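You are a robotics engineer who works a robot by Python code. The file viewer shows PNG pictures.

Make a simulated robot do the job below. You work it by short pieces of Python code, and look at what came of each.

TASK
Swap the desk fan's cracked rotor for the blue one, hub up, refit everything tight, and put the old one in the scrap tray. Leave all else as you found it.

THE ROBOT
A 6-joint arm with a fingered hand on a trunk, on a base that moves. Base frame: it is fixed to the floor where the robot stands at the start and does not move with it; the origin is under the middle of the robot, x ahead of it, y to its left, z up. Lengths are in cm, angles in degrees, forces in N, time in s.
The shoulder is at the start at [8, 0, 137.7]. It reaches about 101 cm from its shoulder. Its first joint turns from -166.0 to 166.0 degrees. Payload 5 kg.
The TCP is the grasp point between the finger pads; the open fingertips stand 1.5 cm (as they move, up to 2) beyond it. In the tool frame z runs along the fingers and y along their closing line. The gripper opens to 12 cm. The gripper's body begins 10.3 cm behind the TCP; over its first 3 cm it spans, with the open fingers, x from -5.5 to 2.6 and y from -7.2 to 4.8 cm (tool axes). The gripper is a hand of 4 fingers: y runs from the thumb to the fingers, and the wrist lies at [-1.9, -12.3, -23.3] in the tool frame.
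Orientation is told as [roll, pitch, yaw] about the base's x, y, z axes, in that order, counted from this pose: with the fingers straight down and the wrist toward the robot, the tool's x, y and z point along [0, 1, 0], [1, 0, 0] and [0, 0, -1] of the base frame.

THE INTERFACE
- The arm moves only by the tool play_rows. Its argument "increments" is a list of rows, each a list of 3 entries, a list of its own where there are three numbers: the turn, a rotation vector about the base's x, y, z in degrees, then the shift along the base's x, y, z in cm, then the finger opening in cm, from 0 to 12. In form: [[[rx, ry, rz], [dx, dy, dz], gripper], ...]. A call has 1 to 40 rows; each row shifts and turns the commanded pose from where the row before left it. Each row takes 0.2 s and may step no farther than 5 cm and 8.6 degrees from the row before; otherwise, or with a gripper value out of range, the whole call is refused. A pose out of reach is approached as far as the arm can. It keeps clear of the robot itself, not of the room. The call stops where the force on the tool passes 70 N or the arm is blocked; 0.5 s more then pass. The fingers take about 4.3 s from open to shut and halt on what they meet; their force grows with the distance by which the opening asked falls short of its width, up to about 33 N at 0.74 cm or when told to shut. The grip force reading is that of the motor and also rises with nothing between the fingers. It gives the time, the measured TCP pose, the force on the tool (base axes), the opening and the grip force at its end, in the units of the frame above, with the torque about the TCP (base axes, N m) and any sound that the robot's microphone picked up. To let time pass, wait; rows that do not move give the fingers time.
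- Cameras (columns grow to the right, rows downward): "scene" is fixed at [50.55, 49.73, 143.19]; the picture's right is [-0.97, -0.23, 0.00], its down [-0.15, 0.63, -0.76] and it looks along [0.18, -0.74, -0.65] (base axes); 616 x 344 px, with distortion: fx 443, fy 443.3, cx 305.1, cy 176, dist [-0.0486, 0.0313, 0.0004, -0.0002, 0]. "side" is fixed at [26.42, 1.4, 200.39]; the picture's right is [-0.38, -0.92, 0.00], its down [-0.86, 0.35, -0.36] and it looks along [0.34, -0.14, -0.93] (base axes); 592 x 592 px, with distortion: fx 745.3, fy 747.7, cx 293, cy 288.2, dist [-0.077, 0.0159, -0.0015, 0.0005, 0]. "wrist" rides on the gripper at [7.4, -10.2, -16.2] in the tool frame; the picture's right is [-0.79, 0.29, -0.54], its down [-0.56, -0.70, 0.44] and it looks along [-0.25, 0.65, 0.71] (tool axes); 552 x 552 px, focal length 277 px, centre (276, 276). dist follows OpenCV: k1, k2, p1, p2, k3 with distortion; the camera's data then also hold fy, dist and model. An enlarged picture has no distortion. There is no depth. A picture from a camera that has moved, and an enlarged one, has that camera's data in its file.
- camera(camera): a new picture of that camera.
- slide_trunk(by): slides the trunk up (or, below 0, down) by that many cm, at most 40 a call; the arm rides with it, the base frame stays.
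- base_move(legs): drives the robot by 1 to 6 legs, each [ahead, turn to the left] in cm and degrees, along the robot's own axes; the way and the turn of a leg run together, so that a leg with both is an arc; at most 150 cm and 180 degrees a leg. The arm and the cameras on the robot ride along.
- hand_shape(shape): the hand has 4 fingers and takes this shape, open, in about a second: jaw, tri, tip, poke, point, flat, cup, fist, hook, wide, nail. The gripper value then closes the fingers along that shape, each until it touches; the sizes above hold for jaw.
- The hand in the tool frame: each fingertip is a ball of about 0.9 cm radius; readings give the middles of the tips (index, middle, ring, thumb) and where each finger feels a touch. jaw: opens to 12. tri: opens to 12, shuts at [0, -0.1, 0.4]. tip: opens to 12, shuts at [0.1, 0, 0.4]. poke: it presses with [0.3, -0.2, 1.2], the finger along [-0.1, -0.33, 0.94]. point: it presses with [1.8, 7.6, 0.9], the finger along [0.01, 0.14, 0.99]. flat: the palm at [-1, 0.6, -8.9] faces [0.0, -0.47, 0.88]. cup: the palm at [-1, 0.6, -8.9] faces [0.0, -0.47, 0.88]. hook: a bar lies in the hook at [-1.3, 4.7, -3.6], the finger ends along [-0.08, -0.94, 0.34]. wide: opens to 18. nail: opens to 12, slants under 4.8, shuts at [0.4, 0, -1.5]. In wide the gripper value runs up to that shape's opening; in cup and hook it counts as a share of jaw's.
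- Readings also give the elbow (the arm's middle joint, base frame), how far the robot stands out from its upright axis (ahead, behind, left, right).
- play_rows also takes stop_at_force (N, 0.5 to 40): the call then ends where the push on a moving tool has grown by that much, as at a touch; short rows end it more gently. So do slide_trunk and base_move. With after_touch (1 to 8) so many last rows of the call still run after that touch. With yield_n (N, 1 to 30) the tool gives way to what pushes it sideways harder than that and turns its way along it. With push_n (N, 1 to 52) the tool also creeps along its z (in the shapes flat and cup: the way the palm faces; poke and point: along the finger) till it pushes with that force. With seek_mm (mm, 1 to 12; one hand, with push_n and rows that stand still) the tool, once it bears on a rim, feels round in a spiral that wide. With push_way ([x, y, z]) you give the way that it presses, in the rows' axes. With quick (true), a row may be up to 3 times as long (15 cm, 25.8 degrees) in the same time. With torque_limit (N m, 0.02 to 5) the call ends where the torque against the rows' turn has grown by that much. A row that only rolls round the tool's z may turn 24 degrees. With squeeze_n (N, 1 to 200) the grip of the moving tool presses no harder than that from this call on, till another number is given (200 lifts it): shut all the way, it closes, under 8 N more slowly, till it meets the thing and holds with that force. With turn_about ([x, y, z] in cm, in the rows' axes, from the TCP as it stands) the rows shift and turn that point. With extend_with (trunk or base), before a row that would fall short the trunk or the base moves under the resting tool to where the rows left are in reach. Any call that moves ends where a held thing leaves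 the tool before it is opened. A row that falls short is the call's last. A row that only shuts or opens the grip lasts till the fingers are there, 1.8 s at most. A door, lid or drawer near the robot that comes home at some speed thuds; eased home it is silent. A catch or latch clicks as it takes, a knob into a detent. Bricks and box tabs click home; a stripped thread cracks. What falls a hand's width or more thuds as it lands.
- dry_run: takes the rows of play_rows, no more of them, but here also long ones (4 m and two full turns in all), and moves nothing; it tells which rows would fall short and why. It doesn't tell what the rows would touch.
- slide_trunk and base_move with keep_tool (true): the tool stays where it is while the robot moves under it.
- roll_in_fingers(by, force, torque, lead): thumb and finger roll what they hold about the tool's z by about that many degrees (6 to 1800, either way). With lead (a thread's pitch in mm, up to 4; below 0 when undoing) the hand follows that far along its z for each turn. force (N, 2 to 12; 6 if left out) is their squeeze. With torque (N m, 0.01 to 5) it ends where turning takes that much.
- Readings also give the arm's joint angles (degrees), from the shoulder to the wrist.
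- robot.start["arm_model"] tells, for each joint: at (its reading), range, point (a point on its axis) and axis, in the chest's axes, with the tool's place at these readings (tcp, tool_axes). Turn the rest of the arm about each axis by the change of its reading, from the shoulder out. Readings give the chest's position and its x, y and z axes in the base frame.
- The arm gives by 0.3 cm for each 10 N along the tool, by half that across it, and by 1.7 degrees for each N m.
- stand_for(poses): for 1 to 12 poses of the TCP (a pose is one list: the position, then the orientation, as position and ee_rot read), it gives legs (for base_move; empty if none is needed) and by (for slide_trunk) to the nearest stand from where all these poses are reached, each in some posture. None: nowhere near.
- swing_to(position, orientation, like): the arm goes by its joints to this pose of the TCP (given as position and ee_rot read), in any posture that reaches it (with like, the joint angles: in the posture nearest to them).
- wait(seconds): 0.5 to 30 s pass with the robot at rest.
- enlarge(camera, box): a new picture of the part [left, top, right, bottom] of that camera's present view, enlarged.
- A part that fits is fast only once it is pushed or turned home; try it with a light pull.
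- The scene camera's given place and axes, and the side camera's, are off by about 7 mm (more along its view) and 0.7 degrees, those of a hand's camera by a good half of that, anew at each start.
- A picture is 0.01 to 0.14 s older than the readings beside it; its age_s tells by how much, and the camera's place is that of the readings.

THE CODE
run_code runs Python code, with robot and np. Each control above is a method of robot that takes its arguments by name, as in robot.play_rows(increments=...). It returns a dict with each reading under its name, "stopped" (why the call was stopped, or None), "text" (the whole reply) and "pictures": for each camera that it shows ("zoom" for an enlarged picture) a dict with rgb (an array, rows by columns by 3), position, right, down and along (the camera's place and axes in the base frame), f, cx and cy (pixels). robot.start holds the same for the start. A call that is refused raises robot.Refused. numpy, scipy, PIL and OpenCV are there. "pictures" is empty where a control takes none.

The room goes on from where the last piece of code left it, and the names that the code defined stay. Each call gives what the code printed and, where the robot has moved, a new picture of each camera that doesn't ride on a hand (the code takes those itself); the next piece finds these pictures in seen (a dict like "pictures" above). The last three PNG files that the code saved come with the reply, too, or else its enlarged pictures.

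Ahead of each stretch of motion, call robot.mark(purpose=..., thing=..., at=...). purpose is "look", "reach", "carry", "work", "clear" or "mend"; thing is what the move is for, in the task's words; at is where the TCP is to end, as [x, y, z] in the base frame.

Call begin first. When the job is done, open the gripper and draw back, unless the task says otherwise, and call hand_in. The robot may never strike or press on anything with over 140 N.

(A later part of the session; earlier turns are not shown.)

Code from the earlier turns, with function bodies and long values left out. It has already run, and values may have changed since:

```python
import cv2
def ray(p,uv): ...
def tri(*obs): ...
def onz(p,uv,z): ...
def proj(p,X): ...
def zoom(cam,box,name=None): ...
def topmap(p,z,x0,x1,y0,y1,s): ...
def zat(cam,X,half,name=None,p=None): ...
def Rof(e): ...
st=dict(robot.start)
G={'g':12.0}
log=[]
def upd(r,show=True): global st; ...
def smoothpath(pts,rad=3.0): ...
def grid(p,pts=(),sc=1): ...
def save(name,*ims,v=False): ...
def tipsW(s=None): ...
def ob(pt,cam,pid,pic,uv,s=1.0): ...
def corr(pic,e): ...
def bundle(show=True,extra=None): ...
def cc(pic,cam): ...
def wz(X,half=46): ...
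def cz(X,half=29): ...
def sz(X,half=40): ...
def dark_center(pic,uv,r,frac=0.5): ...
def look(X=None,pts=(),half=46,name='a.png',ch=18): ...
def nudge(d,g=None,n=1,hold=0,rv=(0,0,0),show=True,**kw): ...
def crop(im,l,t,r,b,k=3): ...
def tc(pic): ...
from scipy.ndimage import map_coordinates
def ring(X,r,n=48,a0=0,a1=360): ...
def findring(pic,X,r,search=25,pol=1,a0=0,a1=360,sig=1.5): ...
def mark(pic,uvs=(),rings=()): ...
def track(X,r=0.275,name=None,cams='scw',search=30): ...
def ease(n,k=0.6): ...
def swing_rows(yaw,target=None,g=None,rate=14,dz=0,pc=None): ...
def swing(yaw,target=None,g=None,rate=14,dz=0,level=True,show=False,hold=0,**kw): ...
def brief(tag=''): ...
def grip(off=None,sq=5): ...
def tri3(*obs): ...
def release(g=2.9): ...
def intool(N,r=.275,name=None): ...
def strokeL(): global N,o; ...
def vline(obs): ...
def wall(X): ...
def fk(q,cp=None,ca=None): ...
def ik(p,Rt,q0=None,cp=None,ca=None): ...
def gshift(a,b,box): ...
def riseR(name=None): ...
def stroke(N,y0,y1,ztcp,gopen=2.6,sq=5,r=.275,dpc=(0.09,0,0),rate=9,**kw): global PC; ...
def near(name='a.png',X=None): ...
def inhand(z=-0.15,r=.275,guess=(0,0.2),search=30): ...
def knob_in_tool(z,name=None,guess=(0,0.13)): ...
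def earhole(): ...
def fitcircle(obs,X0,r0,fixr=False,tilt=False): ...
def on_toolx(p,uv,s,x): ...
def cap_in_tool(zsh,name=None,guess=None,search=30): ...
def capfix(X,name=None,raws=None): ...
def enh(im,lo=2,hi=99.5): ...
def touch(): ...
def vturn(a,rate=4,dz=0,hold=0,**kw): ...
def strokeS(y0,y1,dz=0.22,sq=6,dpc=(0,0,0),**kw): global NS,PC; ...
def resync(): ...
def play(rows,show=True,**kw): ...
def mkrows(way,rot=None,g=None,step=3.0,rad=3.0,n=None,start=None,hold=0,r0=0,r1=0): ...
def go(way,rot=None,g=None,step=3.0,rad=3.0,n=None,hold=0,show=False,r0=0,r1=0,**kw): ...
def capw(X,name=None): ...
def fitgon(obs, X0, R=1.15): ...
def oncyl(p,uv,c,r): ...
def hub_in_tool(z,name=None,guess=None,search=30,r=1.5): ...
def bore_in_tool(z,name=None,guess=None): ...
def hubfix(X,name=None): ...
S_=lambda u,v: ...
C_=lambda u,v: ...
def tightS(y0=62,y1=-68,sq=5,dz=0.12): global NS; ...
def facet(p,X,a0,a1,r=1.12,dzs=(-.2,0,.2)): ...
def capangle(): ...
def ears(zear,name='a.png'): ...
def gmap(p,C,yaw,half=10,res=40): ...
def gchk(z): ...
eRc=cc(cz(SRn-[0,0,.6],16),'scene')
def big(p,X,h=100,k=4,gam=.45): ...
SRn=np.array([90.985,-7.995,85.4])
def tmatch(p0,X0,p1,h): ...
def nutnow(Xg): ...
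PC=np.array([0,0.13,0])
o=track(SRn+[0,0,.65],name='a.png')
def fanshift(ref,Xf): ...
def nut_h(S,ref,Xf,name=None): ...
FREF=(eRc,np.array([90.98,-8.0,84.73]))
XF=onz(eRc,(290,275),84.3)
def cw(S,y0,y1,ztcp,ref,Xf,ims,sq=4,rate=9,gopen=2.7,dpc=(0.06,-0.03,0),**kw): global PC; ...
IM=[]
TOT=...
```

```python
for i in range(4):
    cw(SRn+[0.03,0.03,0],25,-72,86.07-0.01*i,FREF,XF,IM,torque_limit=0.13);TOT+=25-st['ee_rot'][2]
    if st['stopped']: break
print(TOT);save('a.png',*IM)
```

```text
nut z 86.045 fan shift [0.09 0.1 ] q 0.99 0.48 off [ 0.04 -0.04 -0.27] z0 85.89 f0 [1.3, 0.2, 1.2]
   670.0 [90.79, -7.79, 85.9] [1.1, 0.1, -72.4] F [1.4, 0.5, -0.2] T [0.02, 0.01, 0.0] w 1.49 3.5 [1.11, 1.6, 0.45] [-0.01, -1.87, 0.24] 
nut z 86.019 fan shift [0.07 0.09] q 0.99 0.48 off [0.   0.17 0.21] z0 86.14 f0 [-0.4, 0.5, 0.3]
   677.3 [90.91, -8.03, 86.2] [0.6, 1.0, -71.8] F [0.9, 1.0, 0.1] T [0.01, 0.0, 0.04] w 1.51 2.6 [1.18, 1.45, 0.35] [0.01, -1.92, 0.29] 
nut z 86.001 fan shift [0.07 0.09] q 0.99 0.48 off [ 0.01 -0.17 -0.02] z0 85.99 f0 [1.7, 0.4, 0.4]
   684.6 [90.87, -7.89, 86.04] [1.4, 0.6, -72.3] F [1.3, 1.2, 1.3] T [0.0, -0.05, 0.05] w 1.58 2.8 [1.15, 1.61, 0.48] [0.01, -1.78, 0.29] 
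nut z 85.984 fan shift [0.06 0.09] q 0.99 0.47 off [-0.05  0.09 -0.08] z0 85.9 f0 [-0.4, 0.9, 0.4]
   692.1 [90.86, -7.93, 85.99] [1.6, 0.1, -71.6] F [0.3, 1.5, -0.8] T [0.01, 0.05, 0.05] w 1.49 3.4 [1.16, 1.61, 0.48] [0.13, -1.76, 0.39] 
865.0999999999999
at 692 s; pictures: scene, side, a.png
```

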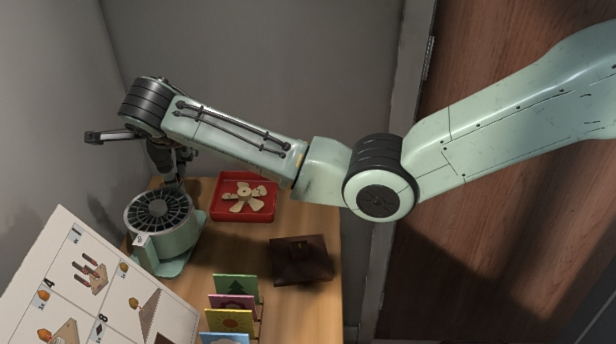

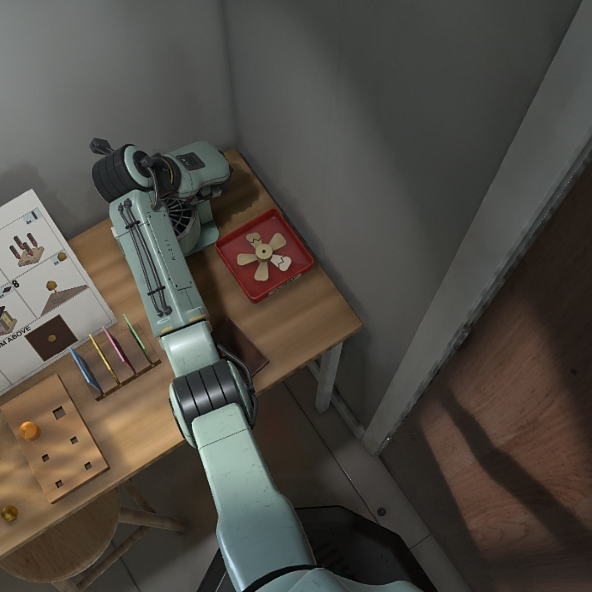

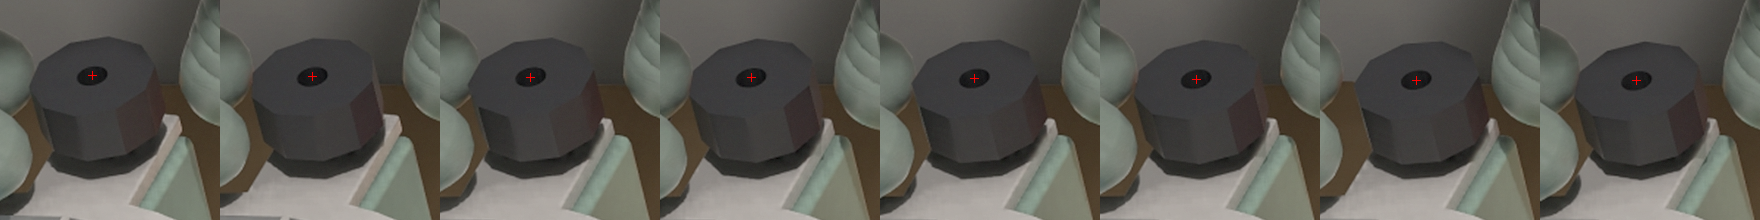

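```python
for i in range(2):
    cw(SRn+[0.03,0.03,0],25,-72,86.03,FREF,XF,IM,sq=5,rate=8,torque_limit=0.11);TOT+=25-st['ee_rot'][2]
    if st['stopped'] or st['wrist_torque'][2]>0.08: break
print(TOT);save('a.png',*IM[-4:]);near('b.png');print(touch())
```

```text
nut z 85.955 fan shift [0.05 0.07] q 0.99 0.47 off [-0.21  0.    0.09] z0 86.07 f0 [0.6, 0.5, 0.7]
   699.5 [90.76, -7.78, 86.16] [0.8, 0.2, -72.1] F [2.3, 1.2, -0.3] T [0.01, 0.02, 0.02] w 1.47 4.2 [1.16, 1.58, 0.47] [0.01, -1.7, 0.26] 
nut z 85.938 fan shift [0.05 0.07] q 0.99 0.46 off [-0.07  0.1   0.24] z0 85.92 f0 [-0.3, 1.3, -0.1]
   707.3 [90.81, -7.95, 85.98] [1.0, 0.0, -71.9] F [-0.6, -0.4, 0.6] T [0.01, 0.03, 0.01] w 1.12 4.8 [1.18, 1.38, 0.49] [-0.04, -1.75, 0.41] 
1059.1
['touch: [[0.68, 0.83, 0.46], [-0.56, 0.88, 0.44], -, [-0.08, -1.06, 0.44]]']
at 707 s; pictures: scene, side, a.png, b.png
```

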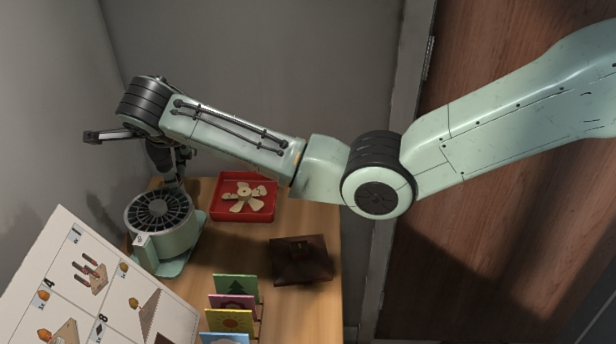

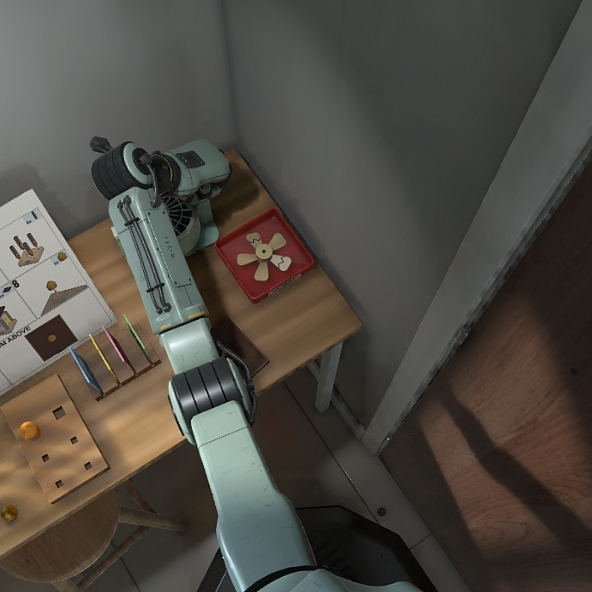

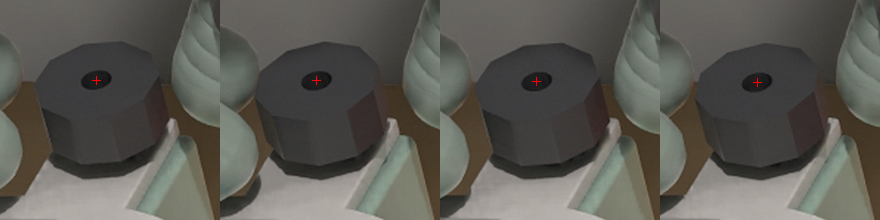

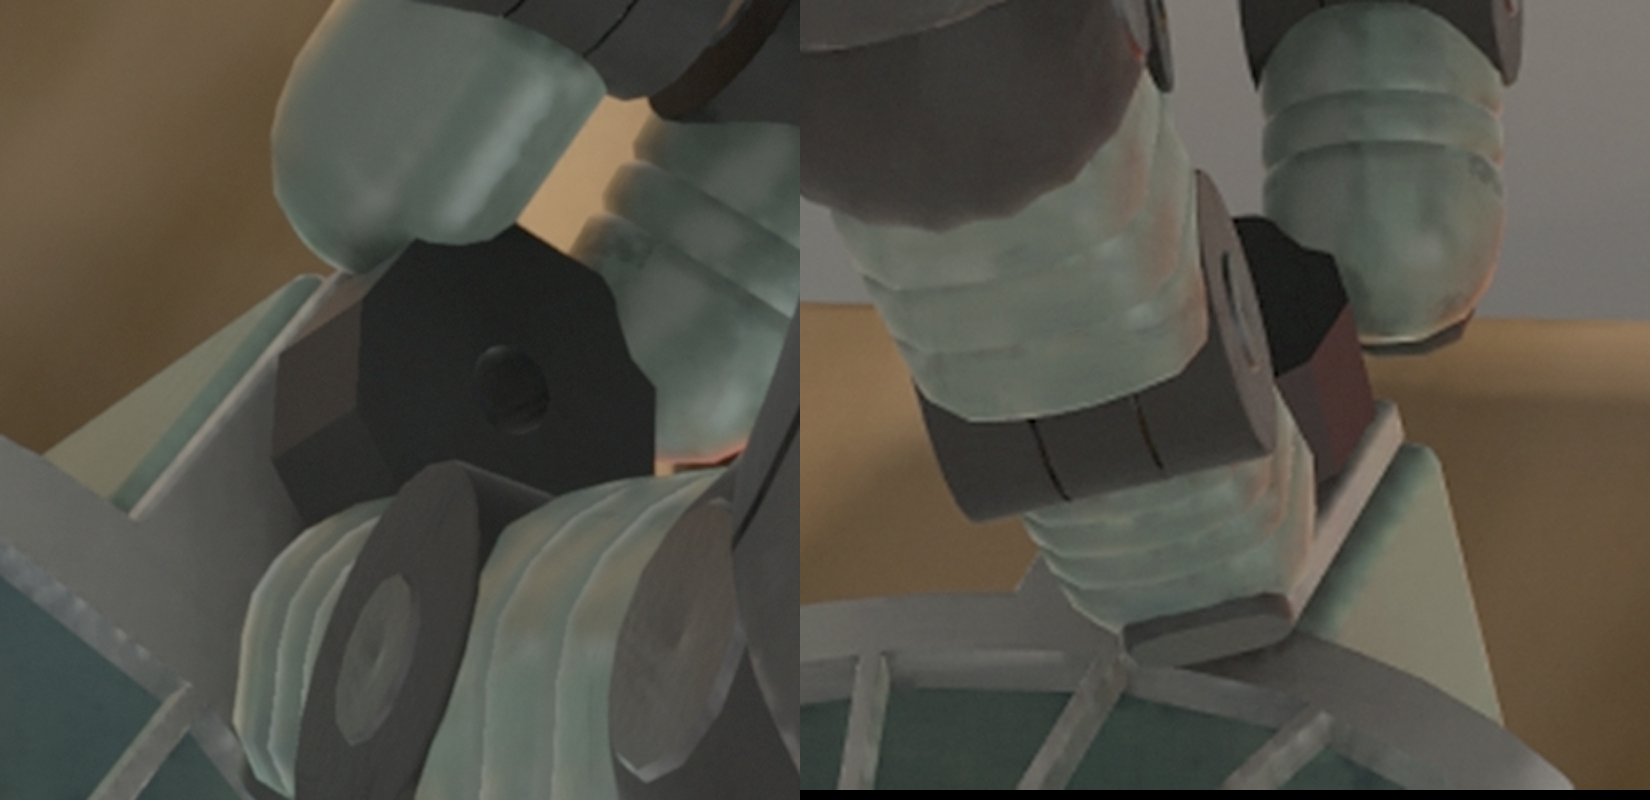

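```python
S=SRn+[0.02,0.02,0]
release(2.7);swing(25,[S[0],S[1],85.95],g=2.7,rate=13);brief()
X,sh,q,qq,im=nut_h(SRn+[0.03,0.03,0],FREF,XF);print(X,sh)
o=track([S[0],S[1],85.83],name='c.png');Xn,e=tri3(o['s'][:2],o['c'][:2]);print(Xn,e,[round(o[k][2],2) for k in o])
Xn=onz(o['c'][0],o['c'][1],85.83)
print('facet',facet(o['c'][0],Xn-[0,0,.55],70,180))
off,q2=intool(np.array([S[0],S[1],85.83]));print(off,q2);assert q2>0.18 and np.abs(off[:2]-PC[:2]).max()<0.5
grip(off,6);brief();print(touch())
def tq(n=4):
    T=[];F=[]
    for i in range(n):
        r=robot.wait(seconds=0.5);T.append(r['wrist_torque']);F.append(r.get('mean force',r['ft_force']))
    return np.mean(T,0).round(3),np.mean(F,0).round(2)
def nutfac(z=85.82):
    b=cc(cz(FREF[1],16),'scene');uv,qq=findring(b,[S[0],S[1],z],.275,20);Xn=onz(b,uv,z)
    w=zoom('wrist',[215,285,307,377]);p=tc(w);zt=st['position'][2]-z;uv,q=findring(p,[0,.1,zt],.275,30);Xt=onz(p,uv,zt)
    fw=facet(p,Xt+[0,0,.55],-50,20)
    return Xn,round(qq,2),facet(b,Xn-[0,0,.55],100,170),'wrist',round((st['ee_rot'][2]+90-fw[0])%36,1),fw[1]
print(nutfac())
vturn(-40,rate=4,yield_n=1.5,torque_limit=0.08);brief();print(nutfac());near('b.png');
```

```text
710.7 [91.09, -7.98, 86.04] [-0.1, 0.2, 25.0] F [0.4, -0.8, -0.4] T [0.03, -0.02, -0.01] w 2.48 0.0 [1.09, 2.29, 0.47] [-0.03, -2.36, 0.4] 
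[90.95370764 -7.97314919 85.91824459] [0.05 0.07 0.  ]
[91.0008939  -8.04431018 85.84821913] 0.003921004620046384 [0.2, 0.46, 0.41]
facet (np.float64(19.0), np.float64(0.6))
[-0.05 -0.05  0.21] 0.4148977444519954
 711.5 [90.97, -7.98, 86.04] [0.1, 0.1, 24.8] F [0.1, -0.3, -0.4] T [-0.02, -0.01, 0.02] w 1.17 5.9 [1.27, 1.52, 0.61] [0.02, -1.94, 0.38] 
['touch: [[0.73, 0.86, 0.63], [-0.46, 0.99, 0.46], -, [-0.11, -1.07, 0.39]]']
(array([91.02, -8.07, 85.82]), 0.47, (np.float64(19.7), np.float64(0.8)), 'wrist', np.float64(18.8), np.float64(0.86))
 713.8 [90.78, -8.05, 85.91] [0.3, 0.2, -15.3] F [-2.1, 0.7, -0.7] T [0.0, -0.03, 0.01] w 1.16 5.6 [1.21, 1.46, 0.54] [0.01, -1.71, 0.44] 
(array([91.02, -8.07, 85.82]), 0.34, (np.float64(28.3), np.float64(0.59)), 'wrist', np.float64(20.8), np.float64(0.63))
at 714 s; pictures: scene, side, c.png, b.png
```

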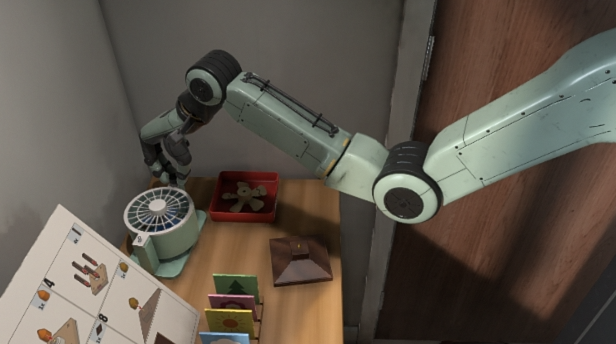

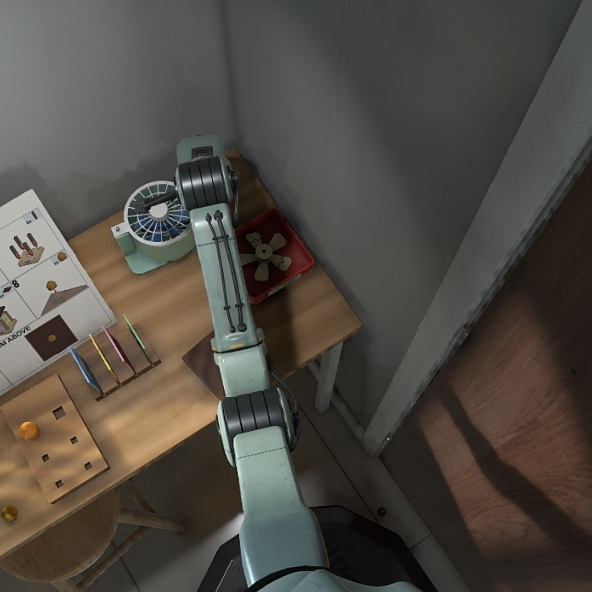

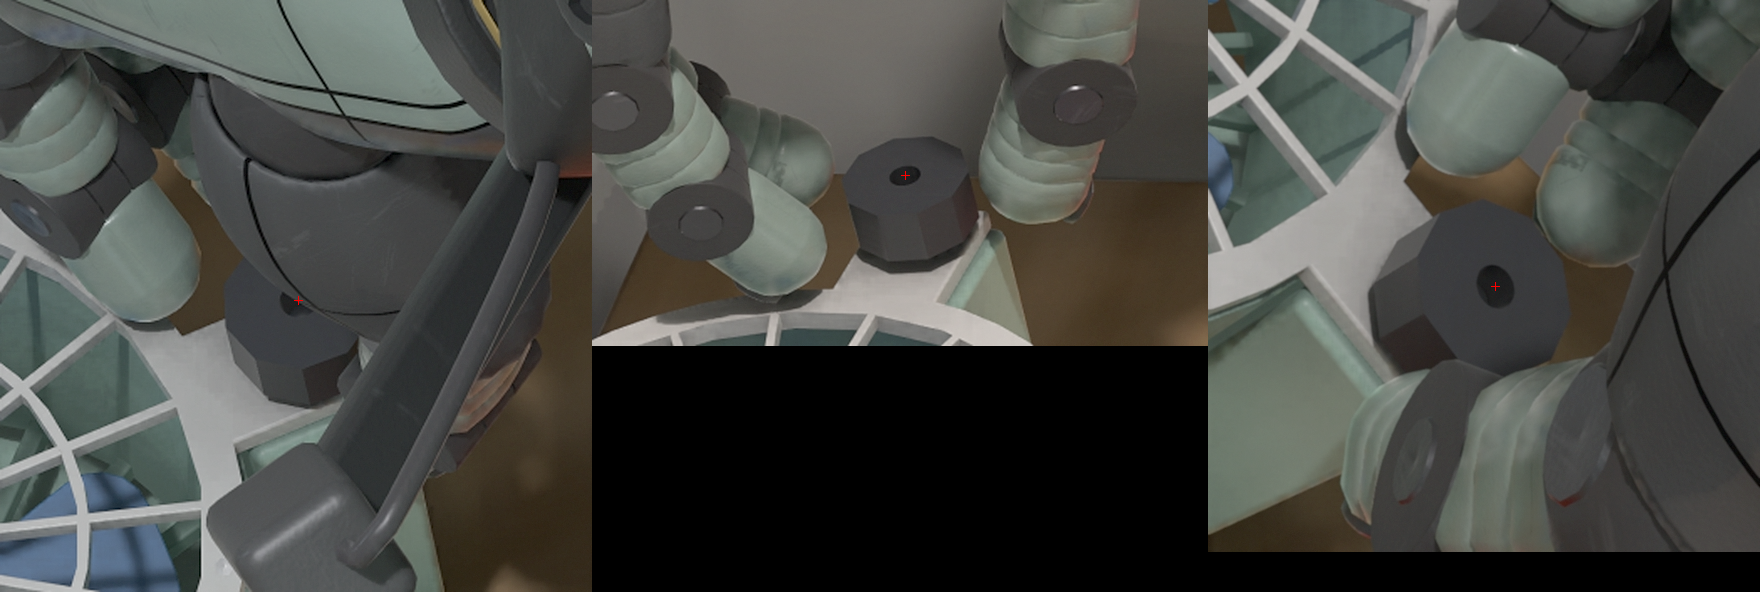

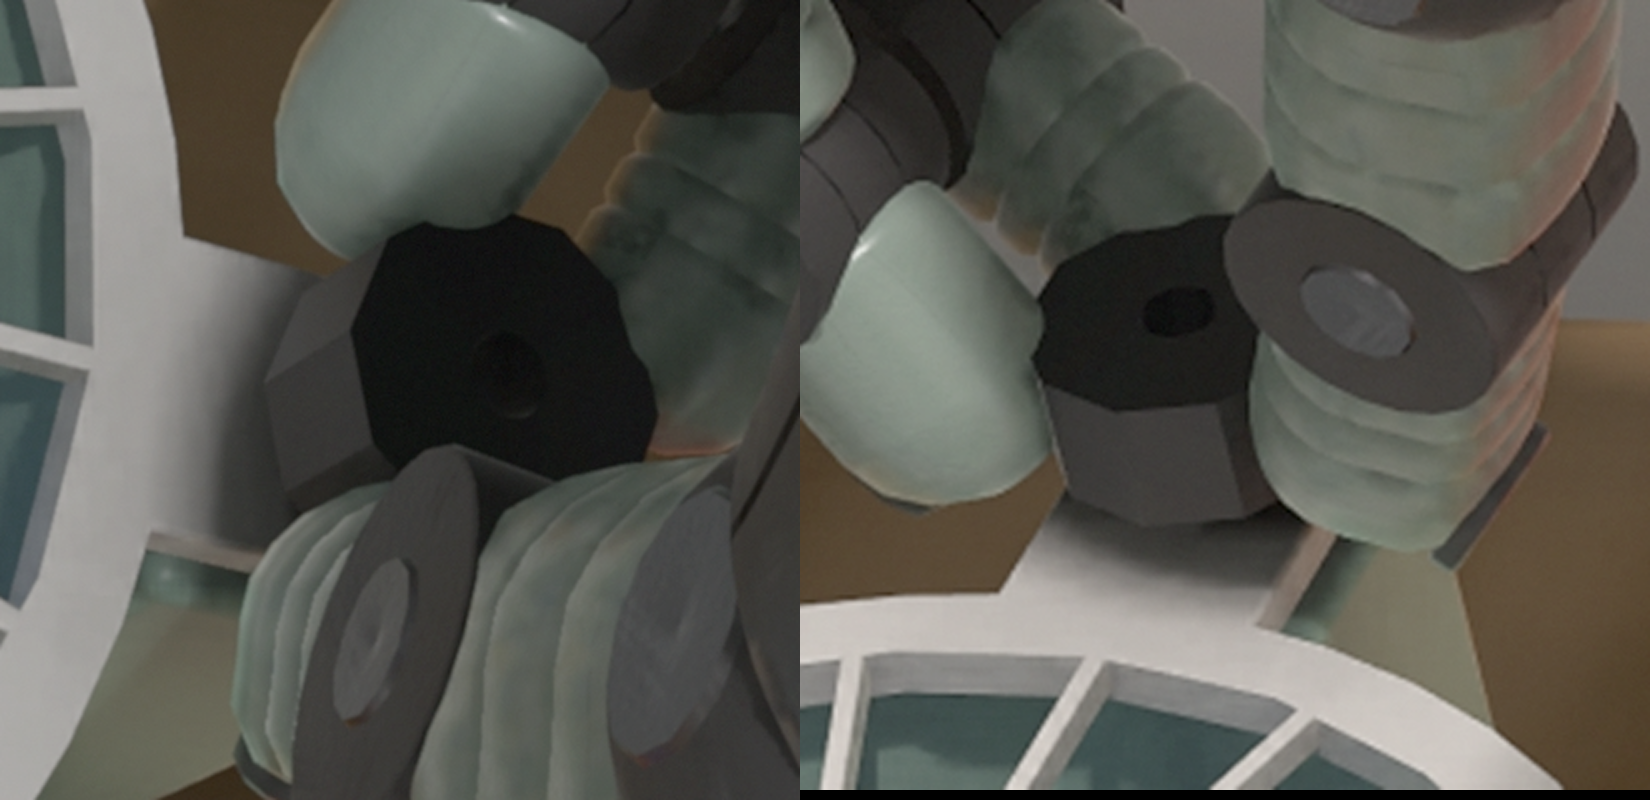

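```python
TOT+=40
for i in range(3):
    vturn(-19,rate=4,yield_n=1.5,torque_limit=0.08);brief();print(nutfac()[3:],touch());TOT+=19
    if st['stopped'] or st['wrist_torque'][2]>0.06: break
near('b.png');
```

```text
715.3 [90.79, -8.02, 85.89] [0.2, 0.2, -34.1] F [-2.2, 0.3, 0.2] T [-0.01, 0.02, 0.03] w 1.29 6.2 [1.21, 1.46, 0.54] [0.19, -1.79, 0.27] 
('wrist', np.float64(0.8), np.float64(0.77)) ['touch: [[0.69, 0.85, 0.48], [-0.64, 0.92, 0.46], -, [0.04, -1.02, 0.29]]']
 716.7 [90.77, -7.93, 85.91] [0.1, 0.1, -53.5] F [-1.4, -0.4, 1.1] T [-0.04, 0.03, 0.02] w 1.33 6.0 [1.21, 1.46, 0.54] [0.19, -1.79, 0.27] 
('wrist', np.float64(15.0), np.float64(0.82)) ['touch: [[0.74, 0.9, 0.52], [-0.54, 0.99, 0.43], -, [0.02, -0.98, 0.33]]']
 718.2 [90.8, -7.92, 86.19] [0.0, 0.3, -72.6] F [-1.0, 0.2, -0.4] T [-0.03, -0.02, 0.01] w 1.26 5.7 [1.19, 1.38, 0.56] [0.07, -1.85, 0.36] 
('wrist', np.float64(34.8), np.float64(0.77)) ['touch: [[0.66, 0.9, 0.47], [-0.56, 1.03, 0.4], -, [-0.04, -0.92, 0.49]]']
at 718 s; pictures: scene, side, b.png
```

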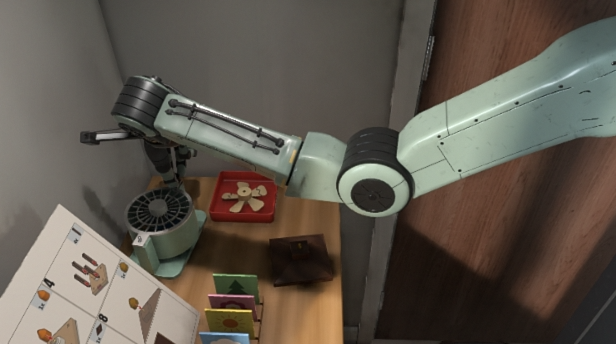

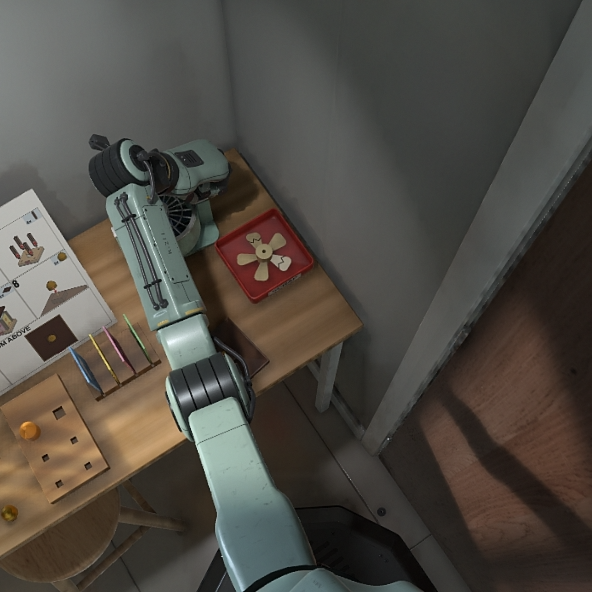

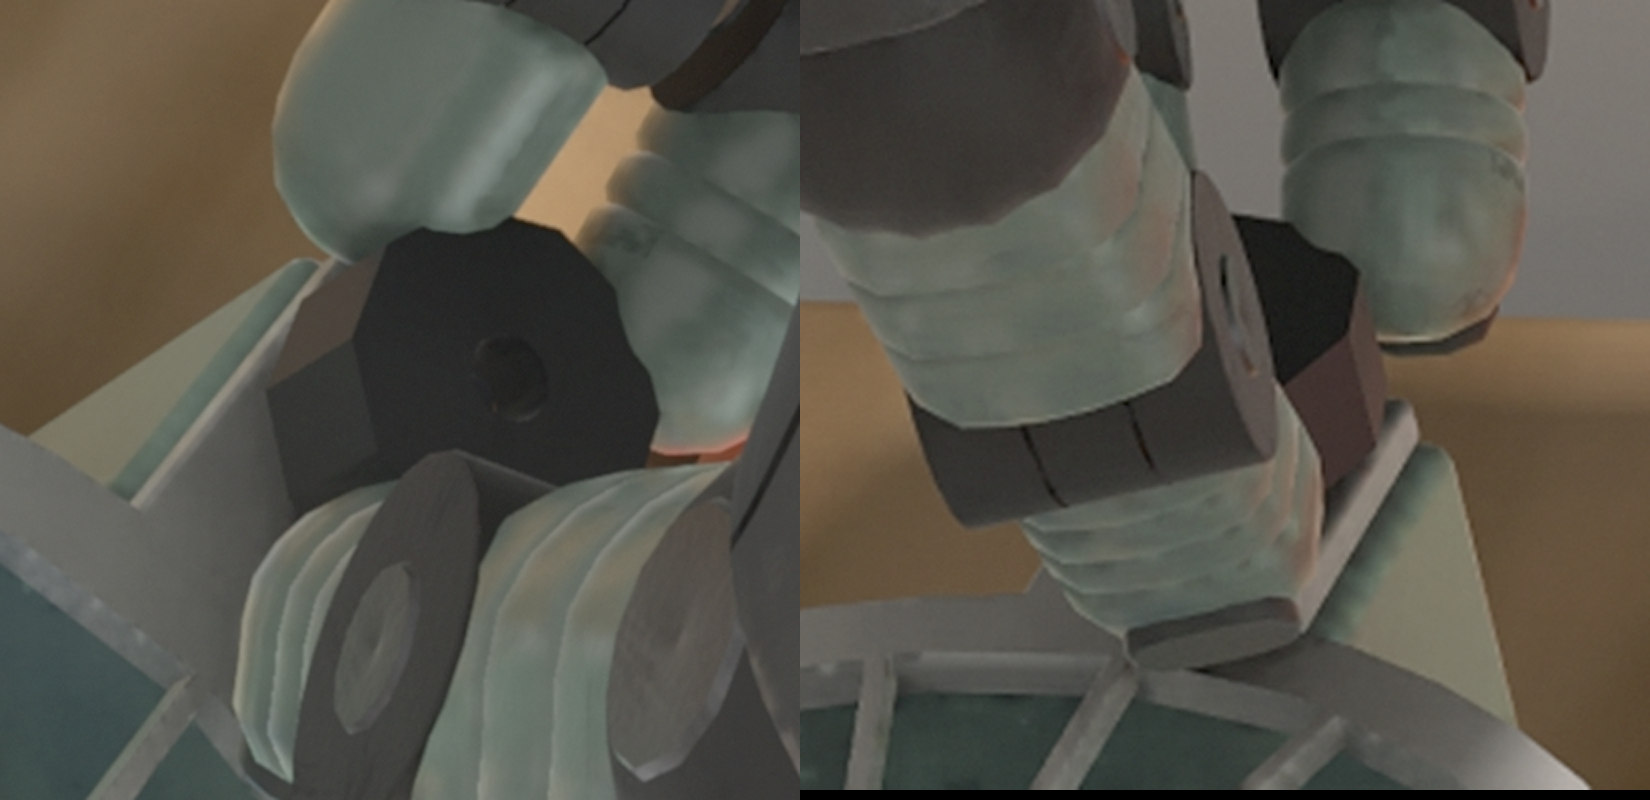

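```python
release(2.7);swing(25,[S[0],S[1],85.95],g=2.7,rate=13);brief()
o=track([S[0],S[1],85.83],name='c.png');Xn,e=tri3(o['s'][:2],o['c'][:2]);print(Xn,e,[round(o[k][2],2) for k in o],o['c'][1])
Xn=onz(o['c'][0],o['c'][1],85.83)
print('facet',facet(o['c'][0],Xn-[0,0,.55],70,180))
off,q2=intool(np.array([S[0],S[1],85.82]));print(off,q2);assert q2>0.18 and np.abs(off[:2]-PC[:2]).max()<0.5
grip(off,6);brief();print(nutfac()[2:],touch())
for i in range(4):
    vturn(-24,rate=4,yield_n=1.5,torque_limit=0.08);brief();print(nutfac()[3:],touch());TOT+=24
    if st['stopped'] or st['wrist_torque'][2]>0.06: break
near('b.png');
```

```text
721.7 [90.97, -8.27, 85.94] [-0.4, -0.4, 24.9] F [0.5, -4.0, -1.0] T [-0.05, -0.07, -0.11] w 2.64 0.1 [1.09, 2.25, 0.48] [0.04, -2.32, 0.41] 
[90.80379004 -7.93872809 85.83466417] 0.00817890776460692 [0.36, 0.46, 0.4] [319.71331829 181.0755045 ]
facet (np.float64(34.8), np.float64(0.8))
[0.36 0.   0.12] 0.4000590390028132
 722.5 [90.85, -8.05, 85.73] [-0.3, -0.6, 25.0] F [3.1, -3.9, 0.6] T [-0.02, -0.05, -0.08] w 1.81 0.1 [1.11, 1.62, 0.51] [-0.14, -2.14, 0.33] 
((np.float64(32.4), np.float64(0.7)), 'wrist', np.float64(29.2), np.float64(0.82)) ['touch: [[1.48, 1.62, 1.31], -, -, [0.31, -1.36, 0.33]]']
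 724.1 [90.84, -7.98, 85.79] [0.2, 0.0, 1.0] F [-1.8, -2.4, 1.5] T [0.01, 0.04, 0.03] w 1.29 6.3 [1.04, 1.51, 0.44] [-0.07, -2.11, 0.42] 
('wrist', np.float64(24.7), np.float64(0.81)) ['touch: [[0.79, 0.8, 0.38], [-0.6, 0.33, 0.39], -, [0.02, -1.3, 0.4]]']
 725.6 [90.5, -8.03, 85.91] [0.3, -0.1, -22.9] F [-3.4, -2.1, 0.4] T [0.01, -0.02, 0.08] w 1.41 5.7 [1.04, 1.51, 0.44] [-0.01, -2.13, 0.28] 
('wrist', np.float64(31.5), np.float64(0.19)) ['touch: [[0.87, 0.82, 0.39], [-0.56, 0.32, 0.44], -, [-0.06, -1.29, 0.31]]']
at 726 s; pictures: scene, side, c.png, b.png
```

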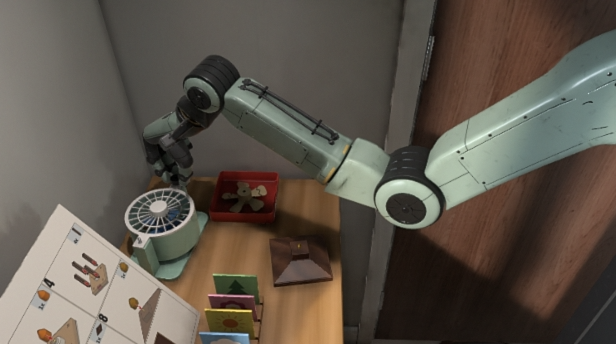

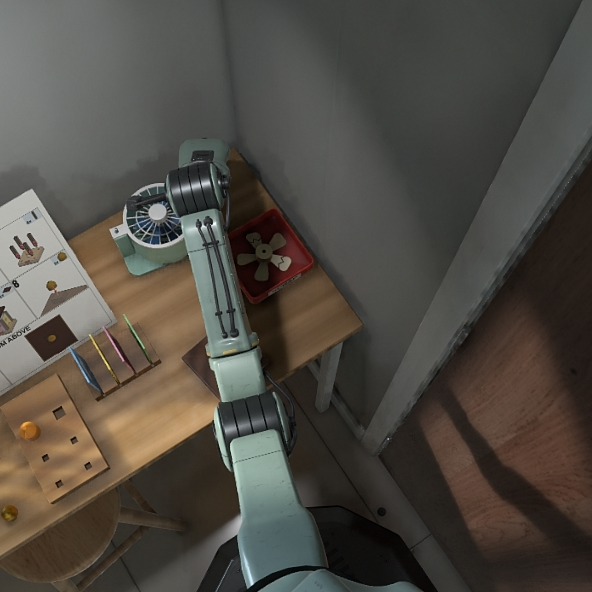

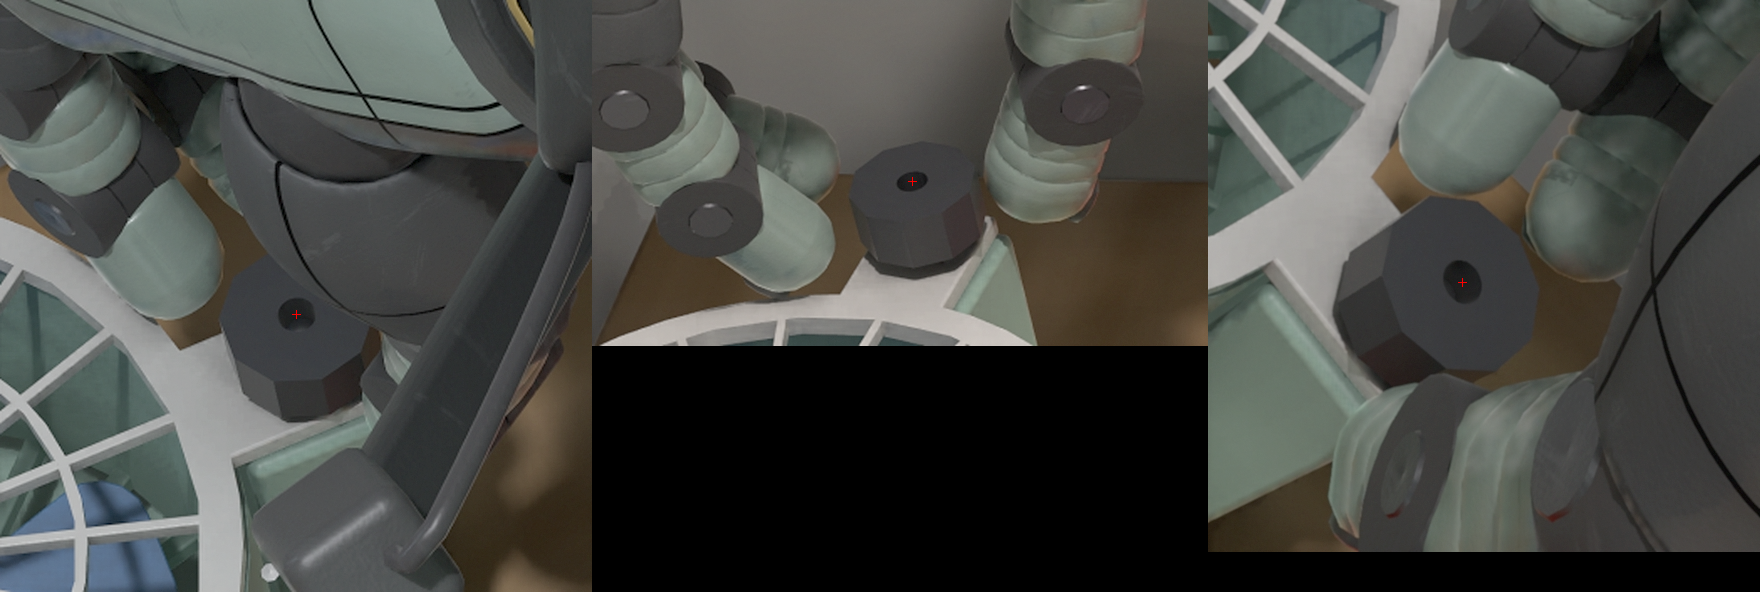

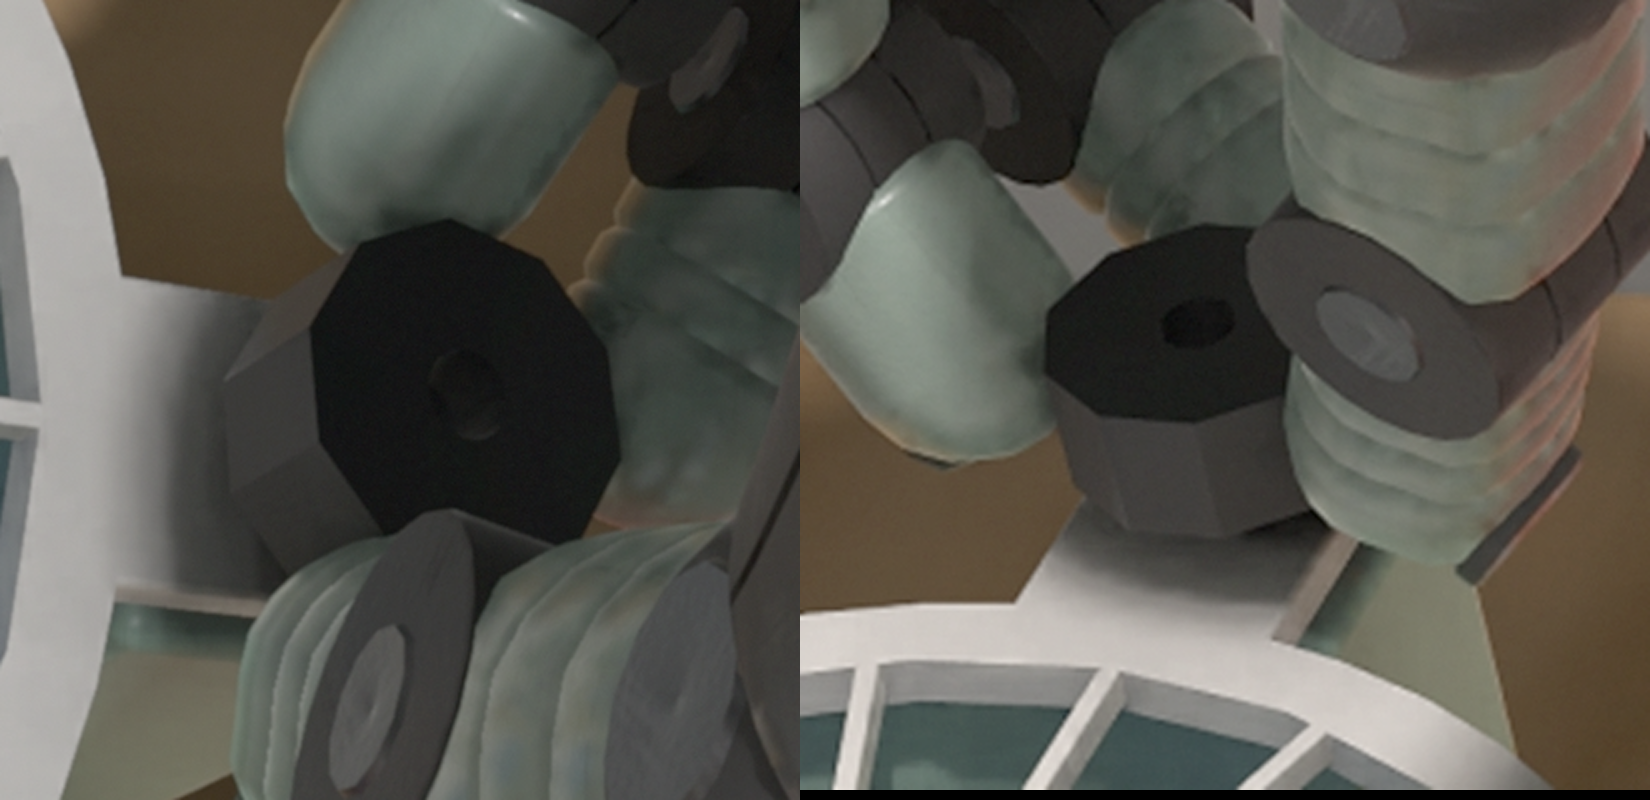

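```python
print(tq(4))
def nutfac(z=85.82,name='a.png'):
    b=cc(cz(FREF[1],16),'scene');uv,qq=findring(b,[S[0],S[1],z],.275,20);Xn=onz(b,uv,z)
    w=zoom('wrist',[215,285,307,377]);p=tc(w);zt=0.1
    # fit the 10-gon's top outline in the tool frame
    g=np.log(cv2.GaussianBlur(p['rgb'].astype(np.float32).mean(2),(0,0),1.5)+4);gy,gx=np.gradient(g)
    def pts(x):
        a=np.radians(x[2]+36*np.arange(11));V=np.stack([x[0]+1.14*np.cos(a),x[1]+1.14*np.sin(a),zt+0*a],1);U=proj(p,V).T
        t=np.linspace(.08,.92,8)[:,None,None];Pp=(U[:-1]*(1-t)+U[1:]*t);d=U[1:]-U[:-1];n=np.stack([d[:,1],-d[:,0]],1);n/=np.linalg.norm(n,axis=1)[:,None]
        n*=np.sign(((U[:-1]-U[:-1].mean(0))*n).sum(1))[:,None];return Pp,n,U
    def sc(x):
        Pp,n,U=pts(x);co=[Pp[...,1],Pp[...,0]];v=map_coordinates(gx,co,order=1)*n[:,0]+map_coordinates(gy,co,order=1)*n[:,1]
        return -(np.sqrt(np.abs(v))).mean()
    from scipy.optimize import minimize
    c=sorted([(sc((x,y,a)),(x,y,a)) for x in np.arange(-.3,.41,.05) for y in np.arange(-.35,.41,.05) for a in range(0,36,6)])[:4]
    r=min([minimize(sc,x0,method='Nelder-Mead',options=dict(initial_simplex=np.array(x0)+np.vstack([np.zeros(3),np.diag([.03,.03,3])]),xatol=.003)) for s,x0 in c],key=lambda r:r.fun)
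    if name: save(name,mark(p,pts(r.x)[2]))
    return Xn,facet(b,Xn-[0,0,.55],80,150),'wrist',r.x[:2].round(2),round((st['ee_rot'][2]+90-r.x[2])%36,1),round(-r.fun,2)
print(nutfac())
```

```text
(array([-0.015, -0.003,  0.028]), array([-2.96, -2.15,  0.3 ]))
(array([90.5 , -7.75, 85.82]), (np.float64(35.1), np.float64(0.81)), 'wrist', array([ 0.23, -0.18]), np.float64(3.2), np.float64(0.43))
at 728 s; pictures: scene, side, a.png
```

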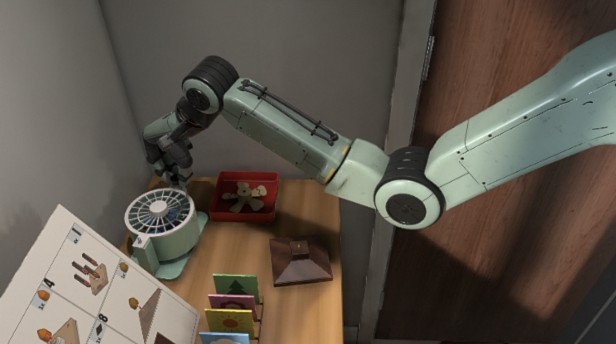

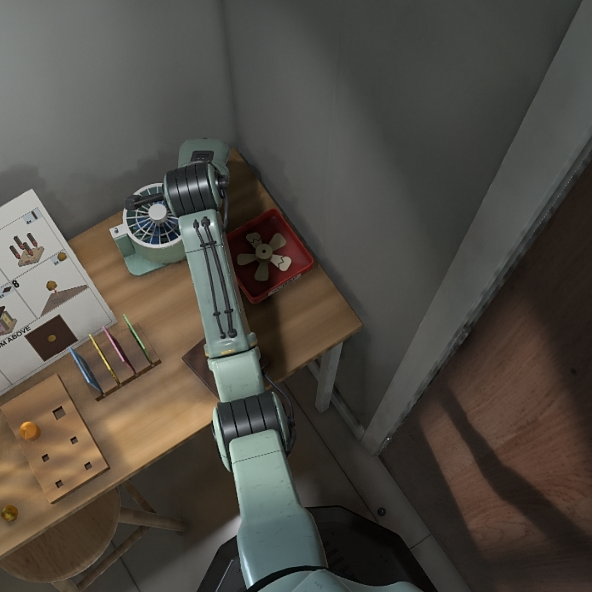

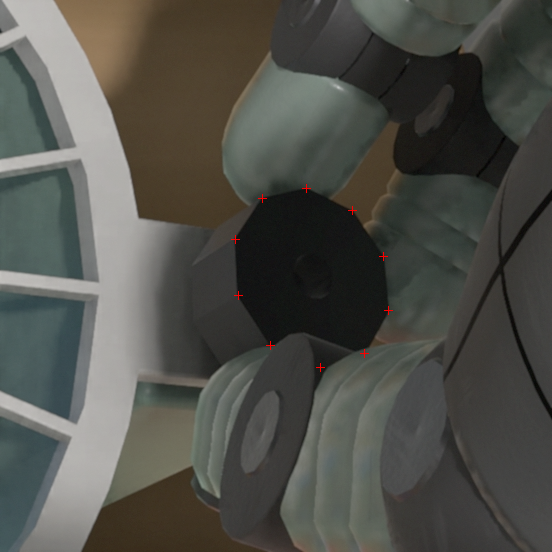

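```python
PC=np.array([0.23,-0.18,0]);S=np.array([90.5,-7.75,85.4])
def vt(a,d=(0,0,0),rate=4,**kw):
    n=max(1,int(np.ceil(abs(a)/rate)));es=np.ones(n)/n
    return play([[[0,0,float(a*e)],(np.array(d,float)*e).tolist(),G['g']] for e in es],False,turn_about=(Rof(st['ee_rot'])@(PC+[0,0,.4])).tolist(),**kw)
vt(-16,d=(-.03,-.02,0),yield_n=1.5,torque_limit=0.09);brief();print(nutfac(),touch());T,F=tq(2);print(T,F)
if T[2]<0.06:
    vt(-16,yield_n=1.5,torque_limit=0.09);brief();print(nutfac(),touch());T,F=tq(2);print(T,F)
```

```text
728.9 [90.4, -8.17, 85.76] [0.3, 0.0, -39.1] F [-2.6, -0.9, 0.9] T [-0.02, 0.02, 0.04] w 1.42 6.0 [1.04, 1.51, 0.44] [-0.02, -1.96, 0.33] 
(array([90.77, -7.46, 85.82]), (np.float64(0.6), np.float64(0.39)), 'wrist', array([ 0.32, -0.13]), np.float64(33.9), np.float64(0.36)) ['touch: [[0.99, 0.73, 0.42], [-0.32, 0.43, 0.44], -, [0.25, -1.23, 0.32]]']
[-0.025 -0.005  0.025] [-2.68 -0.94  0.48]
 731.2 [90.19, -8.11, 85.79] [0.1, 0.1, -54.9] F [-2.2, -0.2, -0.7] T [0.02, 0.03, 0.05] w 1.36 5.9 [1.07, 1.38, 0.4] [-0.09, -1.93, 0.27] 
(array([90.37, -7.76, 85.82]), (np.float64(25.2), np.float64(0.56)), 'wrist', array([ 0.34, -0.16]), np.float64(23.2), np.float64(0.35)) ['touch: [[0.9, 0.72, 0.47], [-0.35, 0.45, 0.49], -, [0.16, -1.35, 0.34]]']
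[0.015 0.01  0.06 ] [-1.48 -0.12 -0.05]
at 732 s; pictures: scene, side, a.png
```

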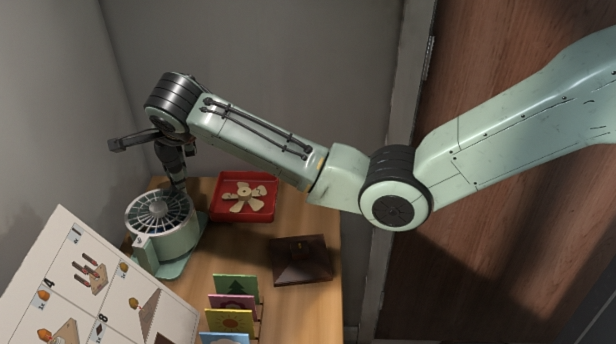

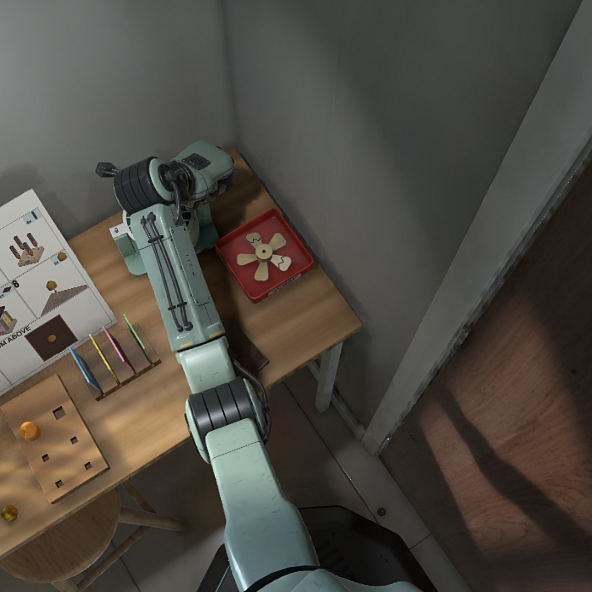

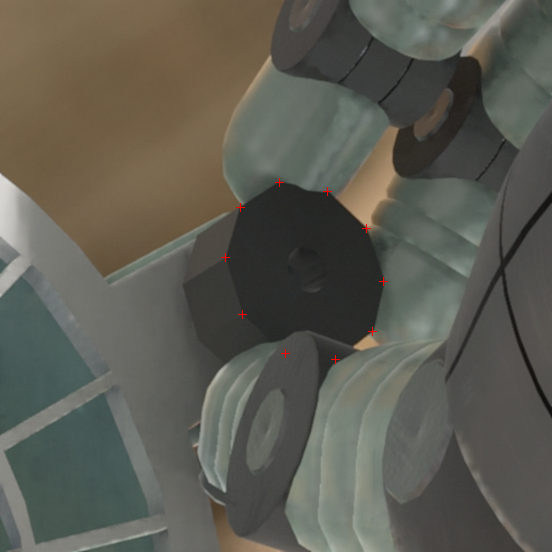

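```python
Sg=np.array(st['position'])+Rof(st['ee_rot'])@np.array([0.34,-0.16,0]);print(Sg)
PC=np.array([0,0.13,0])
play([[[0,0,0],[0,0,0],2.8]],False)
d=Rof(st['ee_rot'])@np.array([0.30,-0.25,0])+[0,0,0.25]
play([[[0,0,0],d.tolist(),2.8]],False)
swing(22,g=2.8,rate=13);brief()
S=np.array([90.4,-7.8,85.4])
o=track([S[0],S[1],85.82],name='c.png');Xn,e=tri3(o['s'][:2],o['c'][:2]);print(Xn,e,[round(o[k][2],2) for k in o],o['c'][1])
Xn=onz(o['c'][0],o['c'][1],85.81);print(Xn,'facet',facet(o['c'][0],Xn-[0,0,.55],70,180))
off,q2=intool(Xn);print(off,q2)
```

```text
[90.37617038 -7.7835956  85.79087266]
 736.2 [90.31, -7.98, 86.08] [-0.1, 0.1, 21.9] F [-0.8, 0.3, -1.0] T [-0.01, 0.02, -0.01] w 2.88 0.2 [1.14, 2.28, 0.39] [0.03, -2.41, 0.42] 
[90.57015735 -7.74289129 85.83805465] 0.0009988906433125075 [0.18, 0.45, 0.4] [300.45704098 168.43890728]
[90.59 -7.77 85.81] facet (np.float64(24.2), np.float64(0.67))
[0.12 0.24 0.27] 0.406301866763597
at 736 s; pictures: scene, side, c.png
```

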